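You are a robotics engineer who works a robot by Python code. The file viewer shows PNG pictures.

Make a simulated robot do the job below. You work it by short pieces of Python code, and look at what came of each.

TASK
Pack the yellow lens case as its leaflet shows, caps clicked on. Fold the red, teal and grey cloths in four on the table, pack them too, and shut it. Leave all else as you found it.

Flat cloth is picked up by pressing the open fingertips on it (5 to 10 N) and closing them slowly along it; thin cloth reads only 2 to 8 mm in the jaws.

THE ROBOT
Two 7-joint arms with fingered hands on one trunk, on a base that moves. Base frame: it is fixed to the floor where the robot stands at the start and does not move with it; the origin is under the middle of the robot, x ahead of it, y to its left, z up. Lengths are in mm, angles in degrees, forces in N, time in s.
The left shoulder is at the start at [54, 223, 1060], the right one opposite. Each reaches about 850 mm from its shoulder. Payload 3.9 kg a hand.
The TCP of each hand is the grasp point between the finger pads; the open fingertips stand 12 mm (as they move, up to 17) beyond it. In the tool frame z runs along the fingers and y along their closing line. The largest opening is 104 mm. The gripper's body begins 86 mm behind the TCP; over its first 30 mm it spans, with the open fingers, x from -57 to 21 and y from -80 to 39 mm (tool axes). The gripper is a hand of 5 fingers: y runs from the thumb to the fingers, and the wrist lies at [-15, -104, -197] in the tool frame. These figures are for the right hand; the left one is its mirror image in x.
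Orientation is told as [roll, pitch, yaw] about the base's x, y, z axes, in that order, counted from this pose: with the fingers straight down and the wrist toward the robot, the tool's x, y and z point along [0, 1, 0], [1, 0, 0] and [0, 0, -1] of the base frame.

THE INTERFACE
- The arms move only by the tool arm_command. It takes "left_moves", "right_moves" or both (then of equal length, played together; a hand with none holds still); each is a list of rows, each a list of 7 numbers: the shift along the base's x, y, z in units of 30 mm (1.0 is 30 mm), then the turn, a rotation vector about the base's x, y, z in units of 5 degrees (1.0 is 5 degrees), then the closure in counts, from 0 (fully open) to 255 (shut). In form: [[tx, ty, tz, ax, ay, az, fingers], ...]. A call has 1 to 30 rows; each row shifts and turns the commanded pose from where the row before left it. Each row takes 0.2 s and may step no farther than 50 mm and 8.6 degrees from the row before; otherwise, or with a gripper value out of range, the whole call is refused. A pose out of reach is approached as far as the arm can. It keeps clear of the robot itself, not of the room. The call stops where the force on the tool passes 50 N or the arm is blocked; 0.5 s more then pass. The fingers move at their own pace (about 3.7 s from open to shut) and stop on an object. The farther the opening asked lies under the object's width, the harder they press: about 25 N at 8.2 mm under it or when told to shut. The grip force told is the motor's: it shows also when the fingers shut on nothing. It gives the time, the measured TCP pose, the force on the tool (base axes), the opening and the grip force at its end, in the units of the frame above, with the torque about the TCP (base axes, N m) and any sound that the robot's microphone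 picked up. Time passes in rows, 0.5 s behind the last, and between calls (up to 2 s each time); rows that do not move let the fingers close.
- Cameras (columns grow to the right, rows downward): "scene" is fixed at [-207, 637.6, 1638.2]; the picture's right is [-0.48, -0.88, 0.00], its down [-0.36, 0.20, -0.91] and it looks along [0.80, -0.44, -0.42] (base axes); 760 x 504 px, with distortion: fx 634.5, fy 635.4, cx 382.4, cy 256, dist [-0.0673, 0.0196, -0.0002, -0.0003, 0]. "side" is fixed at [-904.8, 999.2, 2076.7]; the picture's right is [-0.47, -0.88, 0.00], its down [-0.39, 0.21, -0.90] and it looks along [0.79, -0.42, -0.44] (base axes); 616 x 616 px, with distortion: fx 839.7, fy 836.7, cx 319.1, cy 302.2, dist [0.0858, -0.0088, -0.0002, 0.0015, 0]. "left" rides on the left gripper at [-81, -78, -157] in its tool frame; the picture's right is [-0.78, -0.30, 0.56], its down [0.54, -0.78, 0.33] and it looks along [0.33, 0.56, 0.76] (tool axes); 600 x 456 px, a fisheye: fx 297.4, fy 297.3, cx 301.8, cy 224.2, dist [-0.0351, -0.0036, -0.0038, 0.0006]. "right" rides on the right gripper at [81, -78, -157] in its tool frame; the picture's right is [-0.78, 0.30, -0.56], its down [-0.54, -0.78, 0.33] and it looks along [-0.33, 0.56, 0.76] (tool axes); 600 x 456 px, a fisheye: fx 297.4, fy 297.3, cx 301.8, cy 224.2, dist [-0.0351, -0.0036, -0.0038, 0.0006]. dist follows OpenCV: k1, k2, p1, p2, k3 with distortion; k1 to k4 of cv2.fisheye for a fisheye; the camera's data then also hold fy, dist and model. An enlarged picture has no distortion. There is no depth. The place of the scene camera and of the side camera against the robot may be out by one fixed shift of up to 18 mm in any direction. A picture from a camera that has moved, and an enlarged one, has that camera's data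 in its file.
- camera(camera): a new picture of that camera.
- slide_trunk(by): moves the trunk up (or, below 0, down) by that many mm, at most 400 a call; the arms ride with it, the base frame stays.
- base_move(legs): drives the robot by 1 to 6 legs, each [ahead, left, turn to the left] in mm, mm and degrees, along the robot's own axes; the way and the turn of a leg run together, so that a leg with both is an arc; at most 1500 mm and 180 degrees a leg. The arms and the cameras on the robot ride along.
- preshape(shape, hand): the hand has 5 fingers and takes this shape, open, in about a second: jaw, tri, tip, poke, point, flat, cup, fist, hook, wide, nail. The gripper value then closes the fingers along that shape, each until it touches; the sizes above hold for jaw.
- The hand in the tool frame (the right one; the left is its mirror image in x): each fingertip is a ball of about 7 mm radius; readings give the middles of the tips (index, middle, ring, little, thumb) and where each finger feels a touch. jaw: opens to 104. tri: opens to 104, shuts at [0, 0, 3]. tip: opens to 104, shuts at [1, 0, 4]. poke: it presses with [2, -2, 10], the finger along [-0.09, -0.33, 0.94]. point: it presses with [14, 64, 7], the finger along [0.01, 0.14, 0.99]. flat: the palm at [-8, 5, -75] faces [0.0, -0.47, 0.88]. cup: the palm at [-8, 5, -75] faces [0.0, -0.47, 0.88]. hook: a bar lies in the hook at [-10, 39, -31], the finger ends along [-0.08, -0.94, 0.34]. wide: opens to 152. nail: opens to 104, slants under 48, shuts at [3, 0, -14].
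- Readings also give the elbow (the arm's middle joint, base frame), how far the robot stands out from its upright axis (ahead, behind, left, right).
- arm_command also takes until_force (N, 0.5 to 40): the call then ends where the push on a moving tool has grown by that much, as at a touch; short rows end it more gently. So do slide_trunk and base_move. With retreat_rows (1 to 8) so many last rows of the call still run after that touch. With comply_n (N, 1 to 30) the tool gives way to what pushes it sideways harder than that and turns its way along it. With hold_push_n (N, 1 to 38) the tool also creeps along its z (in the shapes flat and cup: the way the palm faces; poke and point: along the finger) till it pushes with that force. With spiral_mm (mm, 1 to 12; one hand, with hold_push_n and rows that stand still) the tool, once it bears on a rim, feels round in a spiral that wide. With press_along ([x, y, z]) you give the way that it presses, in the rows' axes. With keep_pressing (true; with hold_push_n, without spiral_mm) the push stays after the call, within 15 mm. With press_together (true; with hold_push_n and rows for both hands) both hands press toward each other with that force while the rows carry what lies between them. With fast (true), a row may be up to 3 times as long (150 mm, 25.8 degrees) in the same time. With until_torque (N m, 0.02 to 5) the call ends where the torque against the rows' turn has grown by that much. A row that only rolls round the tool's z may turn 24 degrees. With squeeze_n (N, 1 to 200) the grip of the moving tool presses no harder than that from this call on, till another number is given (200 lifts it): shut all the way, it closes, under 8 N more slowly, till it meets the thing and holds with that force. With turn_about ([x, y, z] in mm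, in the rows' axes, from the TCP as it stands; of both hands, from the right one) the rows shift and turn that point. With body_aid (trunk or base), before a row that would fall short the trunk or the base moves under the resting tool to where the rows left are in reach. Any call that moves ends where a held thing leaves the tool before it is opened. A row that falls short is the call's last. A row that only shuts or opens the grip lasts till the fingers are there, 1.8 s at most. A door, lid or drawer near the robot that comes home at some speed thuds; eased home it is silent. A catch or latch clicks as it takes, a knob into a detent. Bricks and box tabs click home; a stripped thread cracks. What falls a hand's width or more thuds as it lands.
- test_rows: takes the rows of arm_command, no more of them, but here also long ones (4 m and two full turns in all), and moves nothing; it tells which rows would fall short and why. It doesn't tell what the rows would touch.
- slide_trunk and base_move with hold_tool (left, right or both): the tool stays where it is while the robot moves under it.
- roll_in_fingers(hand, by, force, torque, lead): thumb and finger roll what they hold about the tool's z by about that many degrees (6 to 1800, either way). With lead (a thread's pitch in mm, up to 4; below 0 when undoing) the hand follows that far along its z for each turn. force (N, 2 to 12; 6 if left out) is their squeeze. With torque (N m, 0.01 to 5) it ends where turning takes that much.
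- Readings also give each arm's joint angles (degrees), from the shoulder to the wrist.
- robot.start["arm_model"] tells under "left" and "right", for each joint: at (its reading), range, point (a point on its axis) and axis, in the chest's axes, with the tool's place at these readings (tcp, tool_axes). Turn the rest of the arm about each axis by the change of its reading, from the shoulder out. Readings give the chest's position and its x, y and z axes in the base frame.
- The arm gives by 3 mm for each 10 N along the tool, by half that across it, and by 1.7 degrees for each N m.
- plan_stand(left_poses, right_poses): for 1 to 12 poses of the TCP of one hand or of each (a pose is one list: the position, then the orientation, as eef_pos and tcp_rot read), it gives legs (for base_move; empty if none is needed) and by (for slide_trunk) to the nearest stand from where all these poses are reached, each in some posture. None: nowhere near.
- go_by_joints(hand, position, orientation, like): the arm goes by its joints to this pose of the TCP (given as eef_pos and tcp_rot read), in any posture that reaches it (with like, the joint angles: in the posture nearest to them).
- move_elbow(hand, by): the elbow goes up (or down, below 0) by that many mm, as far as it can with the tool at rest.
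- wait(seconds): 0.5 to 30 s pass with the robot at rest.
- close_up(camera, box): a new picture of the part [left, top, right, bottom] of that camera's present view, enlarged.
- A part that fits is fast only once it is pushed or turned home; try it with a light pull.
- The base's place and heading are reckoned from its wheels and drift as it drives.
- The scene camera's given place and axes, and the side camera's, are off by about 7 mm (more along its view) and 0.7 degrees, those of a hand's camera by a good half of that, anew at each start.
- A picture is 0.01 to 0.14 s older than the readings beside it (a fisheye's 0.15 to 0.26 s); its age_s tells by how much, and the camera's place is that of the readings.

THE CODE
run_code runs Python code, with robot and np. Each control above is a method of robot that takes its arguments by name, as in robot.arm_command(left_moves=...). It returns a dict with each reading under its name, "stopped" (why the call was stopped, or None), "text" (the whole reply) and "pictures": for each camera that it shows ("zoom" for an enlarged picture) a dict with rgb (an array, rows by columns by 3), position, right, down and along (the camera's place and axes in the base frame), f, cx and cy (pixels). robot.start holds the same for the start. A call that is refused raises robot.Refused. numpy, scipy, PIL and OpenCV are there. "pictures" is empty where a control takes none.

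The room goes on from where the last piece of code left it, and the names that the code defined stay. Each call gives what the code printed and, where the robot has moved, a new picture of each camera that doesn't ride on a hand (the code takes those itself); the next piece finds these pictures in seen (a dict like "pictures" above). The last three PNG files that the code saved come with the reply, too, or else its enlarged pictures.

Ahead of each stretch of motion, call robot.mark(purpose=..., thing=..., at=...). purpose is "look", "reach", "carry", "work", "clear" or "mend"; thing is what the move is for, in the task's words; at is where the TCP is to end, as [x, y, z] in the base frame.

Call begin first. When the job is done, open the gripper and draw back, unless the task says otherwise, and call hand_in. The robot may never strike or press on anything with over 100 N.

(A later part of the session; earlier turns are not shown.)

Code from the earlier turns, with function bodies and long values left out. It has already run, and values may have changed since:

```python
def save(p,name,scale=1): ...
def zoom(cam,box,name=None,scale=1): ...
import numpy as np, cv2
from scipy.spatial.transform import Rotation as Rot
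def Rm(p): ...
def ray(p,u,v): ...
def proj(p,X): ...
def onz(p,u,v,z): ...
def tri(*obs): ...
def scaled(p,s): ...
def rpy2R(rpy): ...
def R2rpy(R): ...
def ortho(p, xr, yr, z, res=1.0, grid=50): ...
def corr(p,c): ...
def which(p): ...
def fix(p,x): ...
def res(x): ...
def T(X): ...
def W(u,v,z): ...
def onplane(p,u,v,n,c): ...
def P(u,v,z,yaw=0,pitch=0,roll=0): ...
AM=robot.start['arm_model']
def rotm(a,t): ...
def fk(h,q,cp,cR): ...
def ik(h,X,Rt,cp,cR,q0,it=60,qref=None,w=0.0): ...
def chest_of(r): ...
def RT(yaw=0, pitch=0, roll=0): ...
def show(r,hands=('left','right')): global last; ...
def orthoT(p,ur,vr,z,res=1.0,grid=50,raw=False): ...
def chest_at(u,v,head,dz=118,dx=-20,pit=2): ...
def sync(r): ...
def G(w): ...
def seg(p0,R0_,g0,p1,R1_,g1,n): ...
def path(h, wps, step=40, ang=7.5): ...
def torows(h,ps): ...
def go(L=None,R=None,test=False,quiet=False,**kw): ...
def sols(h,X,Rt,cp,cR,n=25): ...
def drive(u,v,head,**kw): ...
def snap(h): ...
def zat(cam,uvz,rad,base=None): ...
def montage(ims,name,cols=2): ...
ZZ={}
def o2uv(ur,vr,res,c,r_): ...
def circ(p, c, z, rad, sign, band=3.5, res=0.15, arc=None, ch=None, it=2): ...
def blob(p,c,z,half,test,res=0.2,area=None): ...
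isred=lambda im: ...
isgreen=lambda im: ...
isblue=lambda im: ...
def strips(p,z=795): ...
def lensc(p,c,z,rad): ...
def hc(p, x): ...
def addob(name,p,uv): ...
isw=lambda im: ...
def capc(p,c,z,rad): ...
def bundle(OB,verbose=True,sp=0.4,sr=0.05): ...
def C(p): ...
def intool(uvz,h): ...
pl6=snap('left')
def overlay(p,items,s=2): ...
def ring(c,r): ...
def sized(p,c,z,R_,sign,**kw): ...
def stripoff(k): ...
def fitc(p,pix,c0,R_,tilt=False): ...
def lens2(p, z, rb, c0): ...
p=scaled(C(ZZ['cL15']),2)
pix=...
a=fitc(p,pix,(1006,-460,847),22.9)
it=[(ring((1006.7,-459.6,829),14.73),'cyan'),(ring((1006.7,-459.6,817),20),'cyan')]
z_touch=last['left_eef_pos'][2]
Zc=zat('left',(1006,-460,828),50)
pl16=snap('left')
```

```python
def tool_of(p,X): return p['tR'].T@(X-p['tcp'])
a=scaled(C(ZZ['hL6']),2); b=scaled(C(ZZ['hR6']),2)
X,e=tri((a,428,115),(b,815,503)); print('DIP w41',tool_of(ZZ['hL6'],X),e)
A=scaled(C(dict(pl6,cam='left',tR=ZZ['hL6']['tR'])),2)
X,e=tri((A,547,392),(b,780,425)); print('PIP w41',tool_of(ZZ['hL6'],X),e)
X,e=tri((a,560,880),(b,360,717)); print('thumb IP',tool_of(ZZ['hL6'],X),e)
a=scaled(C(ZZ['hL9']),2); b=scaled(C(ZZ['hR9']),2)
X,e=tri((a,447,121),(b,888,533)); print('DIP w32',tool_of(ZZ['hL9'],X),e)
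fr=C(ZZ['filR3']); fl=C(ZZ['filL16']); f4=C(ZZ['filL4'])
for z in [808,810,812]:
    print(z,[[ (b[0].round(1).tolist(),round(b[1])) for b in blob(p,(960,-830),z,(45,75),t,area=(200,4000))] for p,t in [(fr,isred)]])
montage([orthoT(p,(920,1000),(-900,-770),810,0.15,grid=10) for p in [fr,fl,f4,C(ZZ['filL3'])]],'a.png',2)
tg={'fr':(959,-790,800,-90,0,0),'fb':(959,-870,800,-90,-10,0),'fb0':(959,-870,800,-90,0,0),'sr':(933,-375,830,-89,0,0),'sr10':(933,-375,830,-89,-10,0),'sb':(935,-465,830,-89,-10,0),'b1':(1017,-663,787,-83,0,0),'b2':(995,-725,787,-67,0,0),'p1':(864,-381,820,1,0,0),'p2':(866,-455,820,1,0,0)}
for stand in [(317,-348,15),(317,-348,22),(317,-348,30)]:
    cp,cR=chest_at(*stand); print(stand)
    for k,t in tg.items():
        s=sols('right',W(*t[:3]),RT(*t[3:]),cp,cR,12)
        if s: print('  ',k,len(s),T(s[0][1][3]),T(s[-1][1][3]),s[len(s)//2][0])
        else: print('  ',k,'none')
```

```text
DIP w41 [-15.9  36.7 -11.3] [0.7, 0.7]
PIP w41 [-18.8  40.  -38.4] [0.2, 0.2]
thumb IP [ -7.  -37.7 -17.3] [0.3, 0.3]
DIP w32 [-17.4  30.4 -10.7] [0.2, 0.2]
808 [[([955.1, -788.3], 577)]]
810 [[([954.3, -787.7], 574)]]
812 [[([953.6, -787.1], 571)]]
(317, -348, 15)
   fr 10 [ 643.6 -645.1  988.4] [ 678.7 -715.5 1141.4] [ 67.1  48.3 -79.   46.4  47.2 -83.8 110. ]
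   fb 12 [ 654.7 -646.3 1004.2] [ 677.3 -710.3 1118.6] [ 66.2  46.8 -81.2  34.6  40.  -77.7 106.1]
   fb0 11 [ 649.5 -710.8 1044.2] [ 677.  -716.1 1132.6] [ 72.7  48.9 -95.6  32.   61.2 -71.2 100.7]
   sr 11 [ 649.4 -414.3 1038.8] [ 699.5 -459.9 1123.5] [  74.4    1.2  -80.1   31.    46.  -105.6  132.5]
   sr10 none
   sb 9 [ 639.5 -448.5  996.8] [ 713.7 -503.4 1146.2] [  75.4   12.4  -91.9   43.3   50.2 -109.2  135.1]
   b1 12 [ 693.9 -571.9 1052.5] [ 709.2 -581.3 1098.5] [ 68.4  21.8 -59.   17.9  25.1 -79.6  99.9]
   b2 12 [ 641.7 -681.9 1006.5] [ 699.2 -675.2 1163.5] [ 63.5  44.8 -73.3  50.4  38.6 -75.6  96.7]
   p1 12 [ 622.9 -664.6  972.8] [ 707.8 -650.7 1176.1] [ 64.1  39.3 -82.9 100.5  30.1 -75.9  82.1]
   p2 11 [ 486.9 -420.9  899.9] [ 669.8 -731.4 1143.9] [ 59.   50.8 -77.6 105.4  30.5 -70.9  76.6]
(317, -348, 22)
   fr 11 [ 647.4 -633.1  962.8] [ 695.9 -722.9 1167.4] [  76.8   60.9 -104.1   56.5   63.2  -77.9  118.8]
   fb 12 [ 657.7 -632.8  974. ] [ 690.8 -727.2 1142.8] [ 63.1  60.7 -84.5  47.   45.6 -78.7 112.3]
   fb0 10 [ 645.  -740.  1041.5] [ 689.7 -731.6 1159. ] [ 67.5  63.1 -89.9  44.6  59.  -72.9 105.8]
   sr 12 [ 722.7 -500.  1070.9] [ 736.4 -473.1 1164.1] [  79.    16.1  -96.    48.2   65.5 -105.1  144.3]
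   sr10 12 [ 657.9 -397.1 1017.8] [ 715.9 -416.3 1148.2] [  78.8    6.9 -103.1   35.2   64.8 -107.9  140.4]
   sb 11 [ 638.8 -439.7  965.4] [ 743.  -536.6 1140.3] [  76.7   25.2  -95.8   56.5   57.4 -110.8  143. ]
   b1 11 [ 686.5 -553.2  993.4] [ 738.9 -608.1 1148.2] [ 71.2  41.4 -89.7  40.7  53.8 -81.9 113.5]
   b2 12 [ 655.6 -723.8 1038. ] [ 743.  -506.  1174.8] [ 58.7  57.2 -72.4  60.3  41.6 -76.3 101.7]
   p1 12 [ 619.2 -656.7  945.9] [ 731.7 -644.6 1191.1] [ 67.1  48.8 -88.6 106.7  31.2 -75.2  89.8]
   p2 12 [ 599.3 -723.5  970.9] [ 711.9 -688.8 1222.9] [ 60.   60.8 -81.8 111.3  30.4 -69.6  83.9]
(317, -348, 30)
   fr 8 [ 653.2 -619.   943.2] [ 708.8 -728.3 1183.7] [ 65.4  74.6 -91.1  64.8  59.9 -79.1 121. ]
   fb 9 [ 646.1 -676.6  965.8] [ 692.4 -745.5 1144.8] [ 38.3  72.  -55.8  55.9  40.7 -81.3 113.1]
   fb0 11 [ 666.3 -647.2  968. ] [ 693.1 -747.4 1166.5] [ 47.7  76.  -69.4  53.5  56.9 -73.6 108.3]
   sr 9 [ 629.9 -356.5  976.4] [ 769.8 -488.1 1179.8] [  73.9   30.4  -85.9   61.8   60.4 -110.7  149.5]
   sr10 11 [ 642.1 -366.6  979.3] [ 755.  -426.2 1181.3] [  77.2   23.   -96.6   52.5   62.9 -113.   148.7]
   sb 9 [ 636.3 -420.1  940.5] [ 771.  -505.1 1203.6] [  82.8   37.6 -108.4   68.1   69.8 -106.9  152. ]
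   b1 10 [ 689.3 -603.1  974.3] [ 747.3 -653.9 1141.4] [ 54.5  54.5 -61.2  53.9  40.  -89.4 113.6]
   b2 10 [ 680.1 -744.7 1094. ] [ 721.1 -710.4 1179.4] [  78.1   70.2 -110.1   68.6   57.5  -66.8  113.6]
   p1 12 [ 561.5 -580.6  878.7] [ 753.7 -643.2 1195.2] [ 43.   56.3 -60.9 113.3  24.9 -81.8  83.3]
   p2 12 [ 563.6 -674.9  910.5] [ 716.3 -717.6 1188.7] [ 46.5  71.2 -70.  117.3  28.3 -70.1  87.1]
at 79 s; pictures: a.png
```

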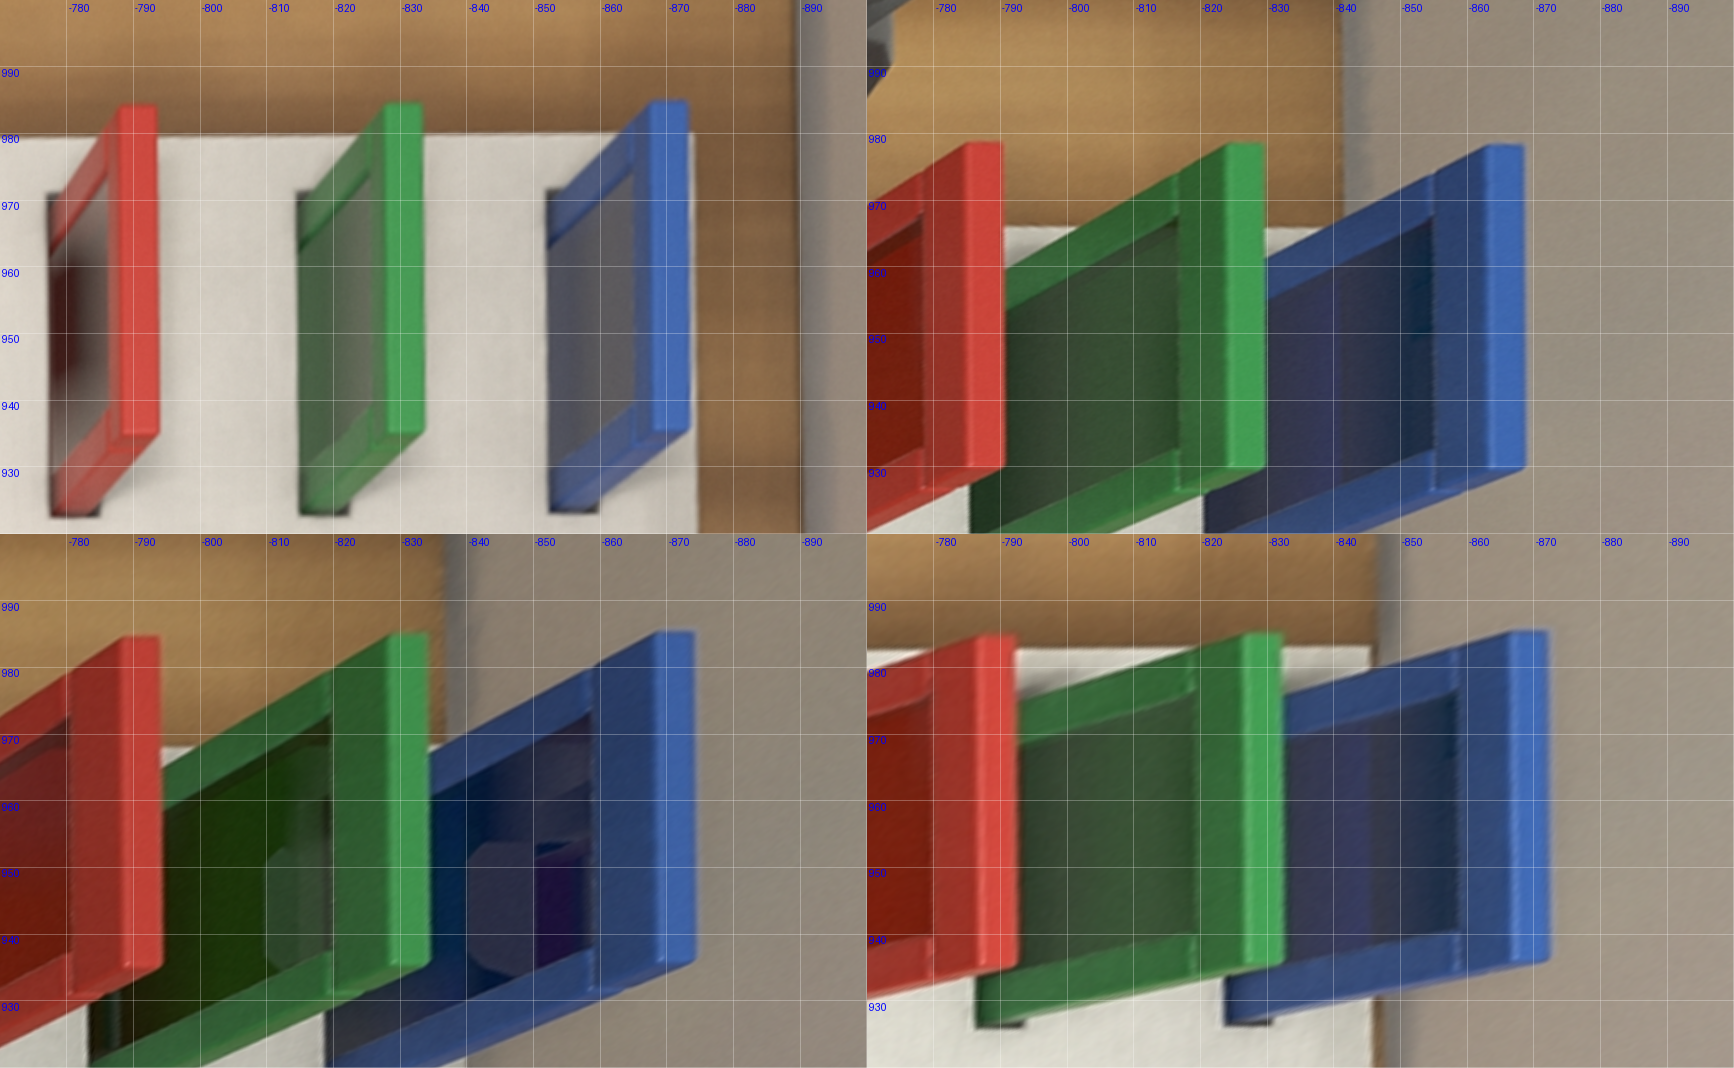

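```python
def simulate(h,q,ps,cp,cR,Wt=None):
    q=np.array(q,float); out=[]; lo,hi=np.array(AM[h]['range']).T
    Wt=np.ones(7) if Wt is None else np.array(Wt,float)
    for X,Rt,g in ps:
        for k in range(25):
            p,R,pts,axs=fk(h,q,cp,cR); e=np.r_[X-p,Rot.from_matrix(Rt@R.T).as_rotvec()*200]
            if np.linalg.norm(e)<0.3: break
            J=np.r_[np.cross(axs,p-pts).T,axs.T*200]*Wt
            dq=np.degrees(Wt*(J.T@np.linalg.solve(J@J.T+np.eye(6)*50,e))); s=np.abs(dq).max()
            q=np.clip(q+dq*min(1,3/s),lo+1,hi-1)
        out.append((q.copy(),pts,np.linalg.norm(e)))
    return out
cp,cR=chest_of(last)
hist=[((914.5,-200.4,1153.4),-28.6,[62.4,61.5,-14.3,103.1,66.4,-106.4,19.1]),((869,-430,932),-42,[47.2,38.8,-38.4,107.0,41.8,-83.1,29.1]),((749.5,-760,852),-60,[65.9,-8.4,-68.8,53.6,37.7,-59.9,28.9]),((751.8,-758,794.8),-60,[66.8,-8.8,-82.3,46.6,44.3,-48.2,33.3]),((1000.4,-376.8,855),-22,[67.3,46.5,-74.4,79.8,47.4,-56.6,47.5]),((1004.4,-380.8,821),-22,[65.7,44.2,-76.5,75.2,46.1,-52.2,48.1]),((858,-565,835),-75,[69.1,28.4,-79.8,76,70,-47.1,1]),((1006.5,-460,847),-27,[71.1,33.4,-77.5,66.5,49.2,-54.2,43.3]),((792,-642.7,788),-52,[65.5,13.3,-85.5,74.5,37.8,-54.7,49.5]),((1006,-381,857),-22,[68.5,45.5,-74.9,78.2,47.9,-56.9,47]),((588,-572,790),-65,[56,19.2,-91.8,113.1,21,-72,63.2]),((1006,-460,847),-27,[70,33.2,-75.4,66.6,48.2,-55.1,42.3]),((865,-525,961),-82,[77,35.7,-70.3,84.3,81.8,-62.9,-9])]
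for a,b in zip(hist[:-1],hist[1:]):
    ps=seg(W(*a[0]),RT(a[1]),0,W(*b[0]),RT(b[1]),0,15); o=simulate('left',a[2],ps,cp,cR)[-1]
    print(o[0],np.array(b[2]),T(o[1][3])-T(fk('left',b[2],cp,cR)[2][3]))
Z=zat('left',(955,-830,780),75); orthoT(C(Z),(920,1000),(-900,-770),810,0.15,grid=10).save('a.png')
print(Z['right'].round(4).tolist(),ZZ['filL16']['right'].round(4).tolist(),(ZZ['filL16']['tR']@np.array([-0.78,-0.30,0.56])).round(3).tolist())
```

```text
[ 45.9  37.1 -35.8 106.7  40.6 -84.8  27.3] [ 47.2  38.8 -38.4 107.   41.8 -83.1  29.1] [-3.5 -6.1 -7.8]
[ 60.7 -11.1 -57.7  53.1  28.8 -62.7  22.9] [ 65.9  -8.4 -68.8  53.6  37.7 -59.9  28.9] [-19.   -5.1 -21.1]
[ 62.  -10.4 -70.4  45.5  36.2 -51.5  26.9] [ 66.8  -8.8 -82.3  46.6  44.3 -48.2  33.3] [-14.4  -1.5 -19.5]
[ 66.7  46.1 -73.1  79.1  47.4 -57.1  46.6] [ 67.3  46.5 -74.4  79.8  47.4 -56.6  47.5] [-0.3 -1.6 -2.4]
[ 65.   43.8 -75.2  74.5  46.  -52.6  47.3] [ 65.7  44.2 -76.5  75.2  46.1 -52.2  48.1] [-0.6 -1.8 -3. ]
[ 70.1  28.3 -81.2  75.4  71.7 -46.4   0.3] [ 69.1  28.4 -79.8  76.   70.  -47.1   1. ] [ 1.5 -1.3  4.3]
[ 70.6  33.1 -76.6  65.7  49.4 -54.1  42. ] [ 71.1  33.4 -77.5  66.5  49.2 -54.2  43.3] [-0.6 -1.2 -2.2]
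[ 65.1  13.3 -84.9  74.2  37.9 -54.3  48.8] [ 65.5  13.3 -85.5  74.5  37.8 -54.7  49.5] [-0.6  0.6 -1.6]
[ 69.9  45.5 -77.3  77.2  49.4 -55.5  47.2] [ 68.5  45.5 -74.9  78.2  47.9 -56.9  47. ] [ 1.7 -1.2  4.6]
[ 54.8  19.2 -90.7 113.   20.6 -72.3  61.7] [ 56.   19.2 -91.8 113.1  21.  -72.   63.2] [-3.2  1.8 -4.9]
[ 71.2  33.2 -77.7  65.8  49.9 -53.7  42.4] [ 70.   33.2 -75.4  66.6  48.2 -55.1  42.3] [ 1.5 -0.9  4.7]
[ 77.6  36.  -71.7  83.8  83.1 -61.7  -9.4] [ 77.   35.7 -70.3  84.3  81.8 -62.9  -9. ] [0.5 1.1 2.8]
[-0.7893, -0.2558, -0.5582] [-0.7893, -0.2558, -0.5582] [-0.795, -0.254, -0.561]
at 79 s; pictures: a.png
```

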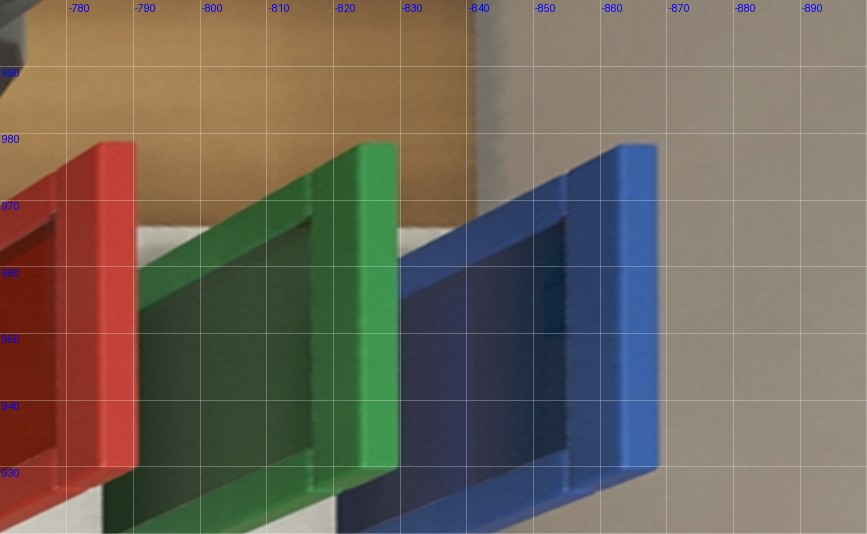

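```python
BOX={'shelf':((-600,517),(-920,-645),(0,1046)),'scale':((280,445),(-860,-655),(1046,1085)),'wall':((-1000,2000),(-1500,-915),(0,3000)),'lid':((1075,1145),(-505,-165),(790,1025)),'table':((479,1250),(-920,900),(0,800))}
def bdist(X,b):
    lo=np.array([a[0] for a in b]); hi=np.array([a[1] for a in b]); return np.linalg.norm(np.maximum(0,np.maximum(lo-X,X-hi)),axis=-1)
def clear(pts):
    P_=np.array([T(p) for p in pts]); t=np.linspace(0,1,12)[:,None]
    S=[(P_[1]+(P_[3]-P_[1])*t,58),(P_[3:4],66),(P_[4]+(P_[5]-P_[4])*t,50),(P_[5:7],55)]
    return {k:round(min(bdist(X,b).min()-r_ for X,r_ in S)) for k,b in BOX.items()}
def simpath(h,q,start,wps,cp,cR,show_=True):
    p,R=start
    for name,X,Rt in wps:
        X=W(*X); a=np.degrees(np.linalg.norm(Rot.from_matrix(Rt@R.T).as_rotvec())); n=int(max(2,np.linalg.norm(X-p)/30,a/5))
        o=simulate(h,q,seg(p,R,0,X,Rt,0,n),cp,cR); q=o[-1][0]; cl=[clear(x[1]) for x in o]
        if show_: print(name,'err',round(max(x[2] for x in o),1),'q',q.round(0),'elb',T(o[-1][1][3]).round(0),{k:min(c[k] for c in cl) for k in ['shelf','scale','wall','lid']})
        p,R=X,Rt
    return q
cp,cR=chest_at(317,-348,18); q0=np.array(last['right_joint angles']); p0,R0r,_,_=fk('right',q0,cp,cR); print(T(p0))
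FR=RT(-90,0,20); SR=RT(-89,0,20)
wps=[('via',(930,-650,950),RT(-55,0,12)),('red hover',(960,-790,850),FR),('red',(960,-790,798),FR),('up',(960,-790,870),FR),('slot hov',(933,-375,870),SR),('slot',(933,-375,816),SR),('up',(933,-375,870),SR),('blue hov',(960,-870,860),FR),('blue',(960,-870,798),FR),('up',(960,-870,870),FR),('slot',(935,-465,870),SR),('slot',(935,-465,816),SR),('up',(935,-465,870),SR)]
q1=simpath('right',q0,(p0,R0r),wps,cp,cR)
print('A')
simpath('right',q1,(W(935,-465,870),SR),[('b1',(1017,-663,850),RT(-83,0,10)),('b1',(1017,-663,787),RT(-83,0,10)),('up',(1017,-663,870),RT(-83,0,10)),('p1',(864,-381,870),RT(1,0,10)),('p1',(864,-381,818),RT(1,0,10)),('up',(864,-381,870),RT(1,0,10)),('b2',(995,-725,850),RT(-67,0,10)),('b2',(995,-725,787),RT(-67,0,10)),('p2',(866,-455,870),RT(1,0,10)),('p2',(866,-455,818),RT(1,0,10))],cp,cR)
print('B')
simpath('right',q1,(W(935,-465,870),SR),[('b1',(1017,-663,850),RT(7)),('b1',(1017,-663,787),RT(7)),('up',(1017,-663,870),RT(7)),('p1',(864,-381,870),RT(-89)),('p1',(864,-381,818),RT(-89)),('up',(864,-381,870),RT(-89)),('b2',(995,-725,850),RT(23)),('b2',(995,-725,787),RT(23)),('p2',(866,-455,870),RT(-89)),('p2',(866,-455,818),RT(-89))],cp,cR)
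```

```text
[ 913.7 -282.7 1209.6]
via err 0.2 q [ 48.  66. -41. 103.  36. -96. 100.] elb [ 604. -798. 1089.] {'shelf': 18, 'scale': 13, 'wall': 51, 'lid': 206}
red hover err 0.2 q [ 39.  62. -40.  78.  27. -87. 124.] elb [ 596. -792. 1060.] {'shelf': -4, 'scale': 3, 'wall': 45, 'lid': 205}
red err 0.0 q [ 36.  59. -42.  72.  24. -81. 126.] elb [ 597. -780. 1040.] {'shelf': -16, 'scale': -2, 'wall': 63, 'lid': 212}
up err 0.2 q [ 40.  64. -39.  80.  28. -89. 123.] elb [ 596. -795. 1067.] {'shelf': -8, 'scale': 1, 'wall': 54, 'lid': 212}
slot hov err 11.0 q [  69.   17.  -75.   68.   34. -114.  155.] elb [ 709. -540. 1064.] {'shelf': -6, 'scale': 5, 'wall': 63, 'lid': 141}
slot err 0.0 q [  65.   15.  -77.   62.   32. -108.  156.] elb [ 700. -531. 1042.] {'shelf': 67, 'scale': 68, 'wall': 301, 'lid': 155}
up err 0.9 q [  70.   18.  -76.   68.   35. -114.  155.] elb [ 710. -541. 1066.] {'shelf': 69, 'scale': 69, 'wall': 301, 'lid': 155}
blue hov err 0.2 q [ 59.  73. -72.  70.  43. -71. 125.] elb [ 592. -818. 1125.] {'shelf': 30, 'scale': 22, 'wall': 31, 'lid': 143}
blue err 0.0 q [ 54.  68. -75.  63.  41. -64. 129.] elb [ 604. -803. 1100.] {'shelf': 25, 'scale': 17, 'wall': 37, 'lid': 271}
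up err 0.3 q [ 60.  74. -72.  71.  43. -73. 124.] elb [ 591. -820. 1129.] {'shelf': 34, 'scale': 20, 'wall': 29, 'lid': 272}
slot err 0.2 q [  67.   32.  -75.   81.   35. -113.  153.] elb [ 703. -626. 1067.] {'shelf': 30, 'scale': 23, 'wall': 32, 'lid': 145}
slot err 0.0 q [  63.   30.  -77.   76.   33. -107.  155.] elb [ 696. -617. 1045.] {'shelf': 37, 'scale': 51, 'wall': 227, 'lid': 153}
up err 0.0 q [  67.   32.  -75.   81.   35. -113.  153.] elb [ 703. -626. 1067.] {'shelf': 40, 'scale': 52, 'wall': 223, 'lid': 153}
A
b1 err 0.3 q [ 70.  46. -75.  58.  40. -89. 120.] elb [ 687. -696. 1094.] {'shelf': 37, 'scale': 43, 'wall': 153, 'lid': 80}
b1 err 0.2 q [ 65.  41. -76.  50.  39. -81. 121.] elb [ 687. -675. 1068.] {'shelf': 30, 'scale': 42, 'wall': 162, 'lid': 79}
up err 0.3 q [ 71.  47. -75.  60.  40. -91. 119.] elb [ 687. -701. 1102.] {'shelf': 36, 'scale': 43, 'wall': 148, 'lid': 79}
p1 err 0.2 q [ 69.  51. -83. 110.  37. -69.  88.] elb [ 674. -720. 1096.] {'shelf': 37, 'scale': 33, 'wall': 108, 'lid': 92}
p1 err 0.0 q [ 64.  49. -85. 105.  30. -64.  90.] elb [ 670. -714. 1074.] {'shelf': 26, 'scale': 32, 'wall': 131, 'lid': 227}
up err 0.0 q [ 69.  51. -83. 110.  37. -69.  88.] elb [ 674. -720. 1096.] {'shelf': 32, 'scale': 35, 'wall': 129, 'lid': 227}
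b2 err 0.2 q [ 67.  61. -77.  72.  42. -75. 108.] elb [ 641. -771. 1111.] {'shelf': 37, 'scale': 27, 'wall': 68, 'lid': 163}
b2 err 0.0 q [ 61.  57. -79.  65.  40. -68. 112.] elb [ 646. -755. 1086.] {'shelf': 27, 'scale': 24, 'wall': 85, 'lid': 164}
p2 err 0.2 q [ 67.  63. -83. 113.  39. -62.  83.] elb [ 637. -777. 1114.] {'shelf': 28, 'scale': 22, 'wall': 59, 'lid': 169}
p2 err 0.0 q [ 62.  60. -85. 108.  32. -57.  86.] elb [ 637. -769. 1094.] {'shelf': 29, 'scale': 23, 'wall': 76, 'lid': 225}
B
b1 err 0.3 q [ 73.  64. -86.  68.  73. -39.  23.] elb [ 638. -780. 1130.] {'shelf': 37, 'scale': 31, 'wall': 66, 'lid': 136}
b1 err 0.1 q [ 67.  59. -88.  60.  74. -31.  22.] elb [ 646. -763. 1104.] {'shelf': 37, 'scale': 28, 'wall': 77, 'lid': 167}
up err 0.0 q [ 75.  65. -86.  69.  73. -42.  23.] elb [ 635. -784. 1137.] {'shelf': 46, 'scale': 31, 'wall': 65, 'lid': 167}
p1 err 1.4 q [  82.   20.  -94.   71.   70. -114.  157.] elb [ 726. -549. 1124.] {'shelf': 50, 'scale': 35, 'wall': 65, 'lid': 131}
p1 err 0.0 q [  77.   18.  -96.   66.   67. -109.  157.] elb [ 720. -539. 1099.] {'shelf': 83, 'scale': 74, 'wall': 301, 'lid': 172}
up err 0.3 q [  82.   20.  -94.   71.   70. -114.  157.] elb [ 726. -549. 1124.] {'shelf': 86, 'scale': 74, 'wall': 300, 'lid': 172}
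b2 err 0.3 q [  81.   69. -101.   60.  113.  -34.  -25.] elb [ 621. -800. 1152.] {'shelf': 61, 'scale': 36, 'wall': 42, 'lid': 159}
b2 err 0.0 q [ 70.  64. -98.  52. 123. -29. -35.] elb [ 634. -781. 1120.] {'shelf': 44, 'scale': 29, 'wall': 57, 'lid': 242}
p2 err 0.2 q [  85.   32.  -99.   81.   72. -110.  157.] elb [ 724. -616. 1142.] {'shelf': 53, 'scale': 33, 'wall': 57, 'lid': 165}
p2 err 0.0 q [  80.   30. -101.   77.   69. -105.  157.] elb [ 721. -606. 1116.] {'shelf': 71, 'scale': 67, 'wall': 237, 'lid': 170}
at 79 s; pictures: none, as the robot has not moved
```

```python
def simall(h,q,start,wps,cp,cR):
    p,R=start; errs=0; cl=[]; qs=[]
    for name,X,Rt in wps:
        X=W(*X); a=np.degrees(np.linalg.norm(Rot.from_matrix(Rt@R.T).as_rotvec())); n=int(max(2,np.linalg.norm(X-p)/40,a/7))
        o=simulate(h,q,seg(p,R,0,X,Rt,0,n),cp,cR); q=o[-1][0]; cl+=[clear(x[1]) for x in o]; errs=max(errs,max(x[2] for x in o)); qs+=[x[0] for x in o]; p,R=X,Rt
    qs=np.array(qs); return round(errs,1),{k:min(c[k] for c in cl) for k in ['shelf','scale','wall']},'q3',qs[:,2].min().round(),'q4',qs[:,3].min().round(),'q6',qs[:,5].min().round(),'q7',qs[:,6].max().round()
for head in [10,14,18]:
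  cp,cR=chest_at(317,-348,head)
  for ro in [0,10,20]:
    FR=RT(-90,0,ro); SR=RT(-89,0,ro)
    s=sols('right',W(945,-650,900),FR,cp,cR,16)
    if not s: print(head,ro,'none'); continue
    for q3 in [-95,-120]:
        q=min(s,key=lambda a:abs(a[0][2]-q3))[0]
        wps=[('',(960,-790,850),FR),('',(960,-790,798),FR),('',(960,-790,865),FR),('',(933,-375,865),SR),('',(933,-375,816),SR),('',(933,-375,865),SR),('',(960,-870,860),FR),('',(960,-870,798),FR)]
        print(head,ro,q[2].round(),simall('right',q,(W(945,-650,900),FR),wps,cp,cR))
```

```text
10 0 -91.0 (np.float64(6.0), {'shelf': 30, 'scale': 25, 'wall': 61}, 'q3', np.float64(-93.0), 'q4', np.float64(6.0), 'q6', np.float64(-106.0), 'q7', np.float64(132.0))
10 0 -125.0 (np.float64(6.0), {'shelf': 30, 'scale': 30, 'wall': 61}, 'q3', np.float64(-127.0), 'q4', np.float64(6.0), 'q6', np.float64(-98.0), 'q7', np.float64(136.0))
10 10 -95.0 (np.float64(0.3), {'shelf': 30, 'scale': 17, 'wall': 61}, 'q3', np.float64(-97.0), 'q4', np.float64(35.0), 'q6', np.float64(-104.0), 'q7', np.float64(146.0))
10 10 -114.0 (np.float64(0.3), {'shelf': 45, 'scale': 25, 'wall': 61}, 'q3', np.float64(-116.0), 'q4', np.float64(35.0), 'q6', np.float64(-98.0), 'q7', np.float64(149.0))
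10 20 -93.0 (np.float64(0.3), {'shelf': 27, 'scale': 13, 'wall': 44}, 'q3', np.float64(-96.0), 'q4', np.float64(49.0), 'q6', np.float64(-104.0), 'q7', np.float64(156.0))
10 20 -111.0 (np.float64(0.3), {'shelf': 46, 'scale': 23, 'wall': 49}, 'q3', np.float64(-115.0), 'q4', np.float64(49.0), 'q6', np.float64(-98.0), 'q7', np.float64(161.0))
14 0 -102.0 (np.float64(0.3), {'shelf': 38, 'scale': 31, 'wall': 61}, 'q3', np.float64(-103.0), 'q4', np.float64(23.0), 'q6', np.float64(-104.0), 'q7', np.float64(138.0))
14 0 -138.0 (np.float64(0.3), {'shelf': 51, 'scale': 42, 'wall': 61}, 'q3', np.float64(-140.0), 'q4', np.float64(23.0), 'q6', np.float64(-95.0), 'q7', np.float64(140.0))
14 10 -92.0 (np.float64(0.3), {'shelf': 36, 'scale': 22, 'wall': 60}, 'q3', np.float64(-95.0), 'q4', np.float64(45.0), 'q6', np.float64(-106.0), 'q7', np.float64(149.0))
14 10 -116.0 (np.float64(0.3), {'shelf': 54, 'scale': 33, 'wall': 61}, 'q3', np.float64(-119.0), 'q4', np.float64(45.0), 'q6', np.float64(-99.0), 'q7', np.float64(153.0))
14 20 -102.0 (np.float64(0.3), {'shelf': 44, 'scale': 24, 'wall': 39}, 'q3', np.float64(-106.0), 'q4', np.float64(56.0), 'q6', np.float64(-103.0), 'q7', np.float64(162.0))
14 20 -114.0 (np.float64(0.3), {'shelf': 54, 'scale': 30, 'wall': 43}, 'q3', np.float64(-118.0), 'q4', np.float64(56.0), 'q6', np.float64(-99.0), 'q7', np.float64(165.0))
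18 0 -98.0 (np.float64(0.3), {'shelf': 45, 'scale': 37, 'wall': 61}, 'q3', np.float64(-101.0), 'q4', np.float64(37.0), 'q6', np.float64(-107.0), 'q7', np.float64(142.0))
18 0 -115.0 (np.float64(0.3), {'shelf': 53, 'scale': 44, 'wall': 61}, 'q3', np.float64(-118.0), 'q4', np.float64(37.0), 'q6', np.float64(-102.0), 'q7', np.float64(144.0))
18 10 -87.0 (np.float64(0.3), {'shelf': 40, 'scale': 27, 'wall': 52}, 'q3', np.float64(-90.0), 'q4', np.float64(52.0), 'q6', np.float64(-110.0), 'q7', np.float64(151.0))
18 10 -119.0 (np.float64(0.3), {'shelf': 61, 'scale': 42, 'wall': 61}, 'q3', np.float64(-123.0), 'q4', np.float64(52.0), 'q6', np.float64(-98.0), 'q7', np.float64(157.0))
18 20 -98.0 (np.float64(0.3), {'shelf': 48, 'scale': 29, 'wall': 33}, 'q3', np.float64(-103.0), 'q4', np.float64(62.0), 'q6', np.float64(-106.0), 'q7', np.float64(164.0))
18 20 -122.0 (np.float64(0.3), {'shelf': 65, 'scale': 41, 'wall': 41}, 'q3', np.float64(-128.0), 'q4', np.float64(62.0), 'q6', np.float64(-97.0), 'q7', np.float64(169.0))
at 79 s; pictures: none, as the robot has not moved
```

```python
robot.mark(purpose='reach',thing='red filter',at=list(W(960,-791,800)))
r=robot.base_move(legs=[[0,0,46.6]]); show(r); sync(r); b=r['robot x, y, heading']; print('base',T([b[0],b[1],0])[:2],b[2]-31)
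r=robot.preshape(shape='tri',hand='right'); print(r['right_fingertips'])
cp,cR=chest_of(r); Xv=(945,-640,960); Rv=RT(-80)
s=sols('right',W(*Xv),Rv,cp,cR,30); qv=min(s,key=lambda a:abs(a[0][2]+105))[0]; q0=np.array(r['right_joint angles']); print(qv)
for t in np.linspace(0,1,6):
    p,R,pts,_=fk('right',q0+(qv-q0)*t,cp,cR); print(T(p).round(),T(pts[3]).round(),clear(pts))
simpath('right',qv,(W(*Xv),Rv),[('hov',(960,-791,845),RT(-90)),('red',(960,-791,800),RT(-90)),('up',(960,-791,865),RT(-90)),('slot',(933,-375,865),RT(-89)),('slot',(933,-375,818),RT(-89)),('up',(933,-375,865),RT(-89)),('blue',(960,-870,850),RT(-90)),('blue',(960,-870,800),RT(-90))],cp,cR)
pl17=snap('left'); save(pl17,'a.png',1.5); pr17=snap('right'); save(pr17,'b.png',1.5)
ZZ['foamL17']=zat('left',(940,-418,799),125,pl17)
```

```text
t 81.8 stopped: None
L UVz [816.3 -62.1 960.3] ypr [-34.2  -0.2   0.1] F [1.1 0.5 0.7] M [0.0, 0.23, -0.04] w 55.3 gf 0.1 elb [ 458.2  123.7 1115. ] q [76.6, 36.0, -70.1, 84.5, 81.8, -62.4, -8.9]
R UVz [ 916.1 -270.2 1206.5] ypr [19.1  0.1  0. ] F [0.  0.  0.5] M [-0.02, 0.03, -0.01] w 103.6 gf 0.1 elb [ 733.8 -537.8 1213. ] q [95.4, 18.9, -50.4, 75.2, 51.4, -104.2, 39.9]
base [ 314.5 -346.5] 19.1
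[[8.9, 57.5, 3.1], [-9.0, 59.5, 4.4], [-25.8, -7.1, -52.4], [-37.1, -10.5, -55.8], [0.3, -58.6, 1.4]]
[ 103.4   54.7 -112.    81.4   68.   -99.8  124.1]
[ 914. -272. 1208.] [ 735. -538. 1212.] {'shelf': 105, 'scale': 81, 'wall': 303, 'lid': 323, 'table': 328}
[ 939. -320. 1164.] [ 734. -577. 1216.] {'shelf': 105, 'scale': 81, 'wall': 272, 'lid': 302, 'table': 328}
[ 960. -382. 1115.] [ 729. -616. 1219.] {'shelf': 104, 'scale': 80, 'wall': 233, 'lid': 250, 'table': 328}
[ 972. -458. 1064.] [ 719. -656. 1219.] {'shelf': 100, 'scale': 75, 'wall': 193, 'lid': 198, 'table': 329}
[ 969. -546. 1012.] [ 704. -694. 1218.] {'shelf': 96, 'scale': 71, 'wall': 155, 'lid': 153, 'table': 313}
[ 945. -640.  960.] [ 684. -731. 1214.] {'shelf': 91, 'scale': 66, 'wall': 118, 'lid': 137, 'table': 258}
hov err 0.2 q [  89.   58. -115.   59.   68.  -80.  118.] elb [ 673. -747. 1162.] {'shelf': 69, 'scale': 51, 'wall': 98, 'lid': 136}
red err 0.0 q [  83.   55. -115.   53.   69.  -75.  119.] elb [ 681. -732. 1140.] {'shelf': 60, 'scale': 49, 'wall': 108, 'lid': 168}
up err 0.2 q [  92.   59. -115.   60.   68.  -82.  117.] elb [ 670. -753. 1171.] {'shelf': 67, 'scale': 50, 'wall': 96, 'lid': 169}
slot err 0.2 q [  87.   12. -108.   48.   78. -103.  144.] elb [ 730. -494. 1148.] {'shelf': 74, 'scale': 54, 'wall': 104, 'lid': 90}
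slot err 0.0 q [  82.    9. -109.   41.   76.  -99.  143.] elb [ 723. -480. 1119.] {'shelf': 104, 'scale': 81, 'wall': 303, 'lid': 103}
up err 0.0 q [  87.   12. -108.   48.   78. -103.  144.] elb [ 730. -494. 1148.] {'shelf': 105, 'scale': 81, 'wall': 303, 'lid': 103}
blue err 0.3 q [  87.   61. -115.   48.   70.  -74.  106.] elb [ 663. -761. 1158.] {'shelf': 67, 'scale': 48, 'wall': 61, 'lid': 92}
blue err 0.1 q [  79.   57. -115.   41.   73.  -68.  107.] elb [ 674. -741. 1130.] {'shelf': 55, 'scale': 45, 'wall': 61, 'lid': 236}
at 83 s; pictures: scene, side, a.png, b.png
```

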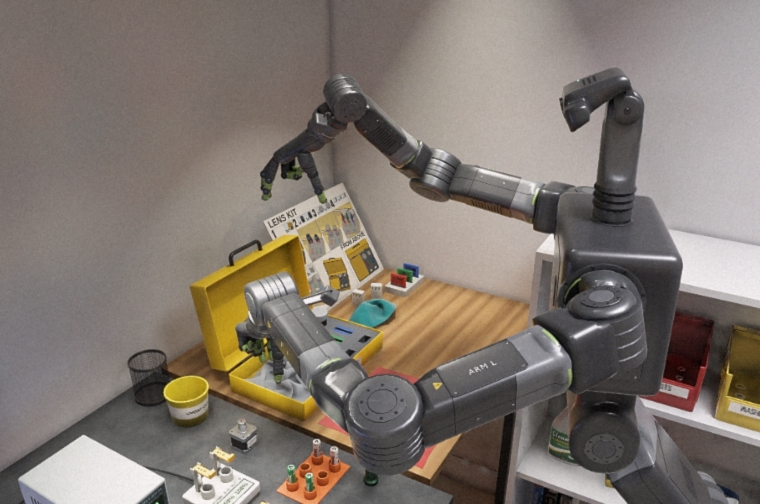

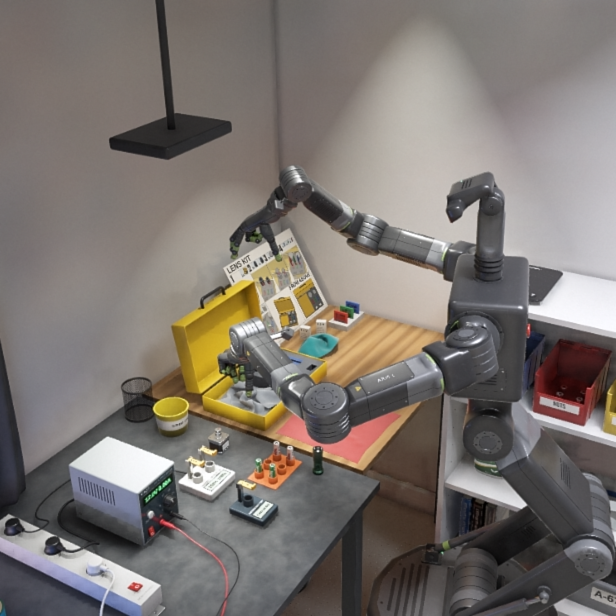

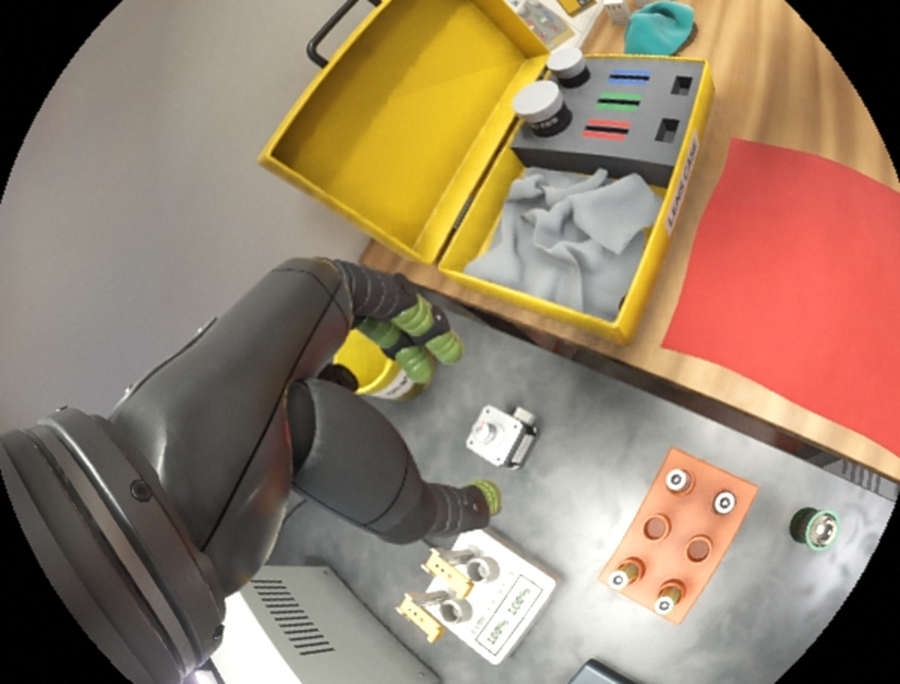

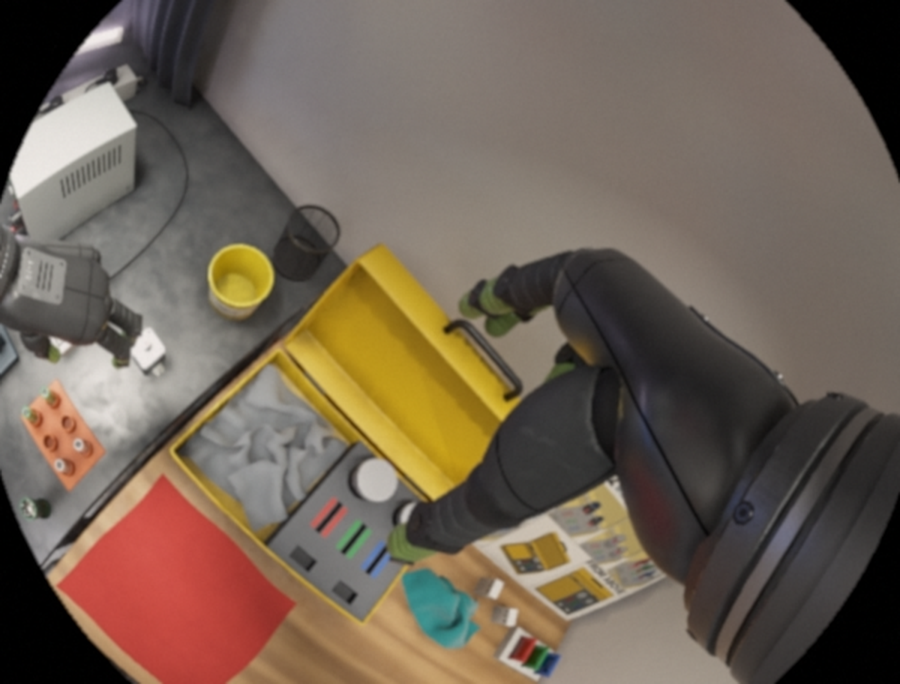

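```python
ZZ['foamR17']=zat('right',(940,-418,799),125,pr17)
ZZ['greyR17']=zat('right',(940,-255,770),130,pr17); ZZ['greyL17']=zat('left',(940,-255,770),130,pl17)
r=robot.go_by_joints(hand='right',position=[float(x) for x in W(*Xv)],orientation=[float(x) for x in R2rpy(Rv)],like=[float(x) for x in qv]); show(r,('right',)); sync(r)
pr18=snap('right'); save(pr18,'a.png',2)
ZZ['filR18']=zat('right',(960,-830,790),75,pr18); ZZ['batR18']=zat('right',(1005,-693,785),65,pr18)
for k in ['foamL17','foamR17']:
    try: stripoff(k)
    except Exception as e: print(k,e)
montage([orthoT(C(ZZ['filR18']),(920,1000),(-900,-770),810,0.15,grid=10),orthoT(C(ZZ['batR18']),(960,1050),(-760,-630),796,0.15,grid=10)],'b.png')
```

```text
t 85.7 stopped: None
R UVz [ 945.  -639.9  960. ] ypr [-80.1   0.3   0. ] F [-0.3  0.1  0.4] M [0.02, -0.06, 0.03] w 102.2 gf 0.0 elb [ 681.4 -733.8 1205. ] q [100.7, 55.6, -107.1, 81.9, 65.9, -101.7, 123.4]
foamL17 3 shift [1.98, -9.85] scale 1.0005 rot 0.93
foamR17 5 shift [1.27, 9.79] scale 0.9976 rot 0.95
at 86 s; pictures: scene, side, a.png, b.png
```

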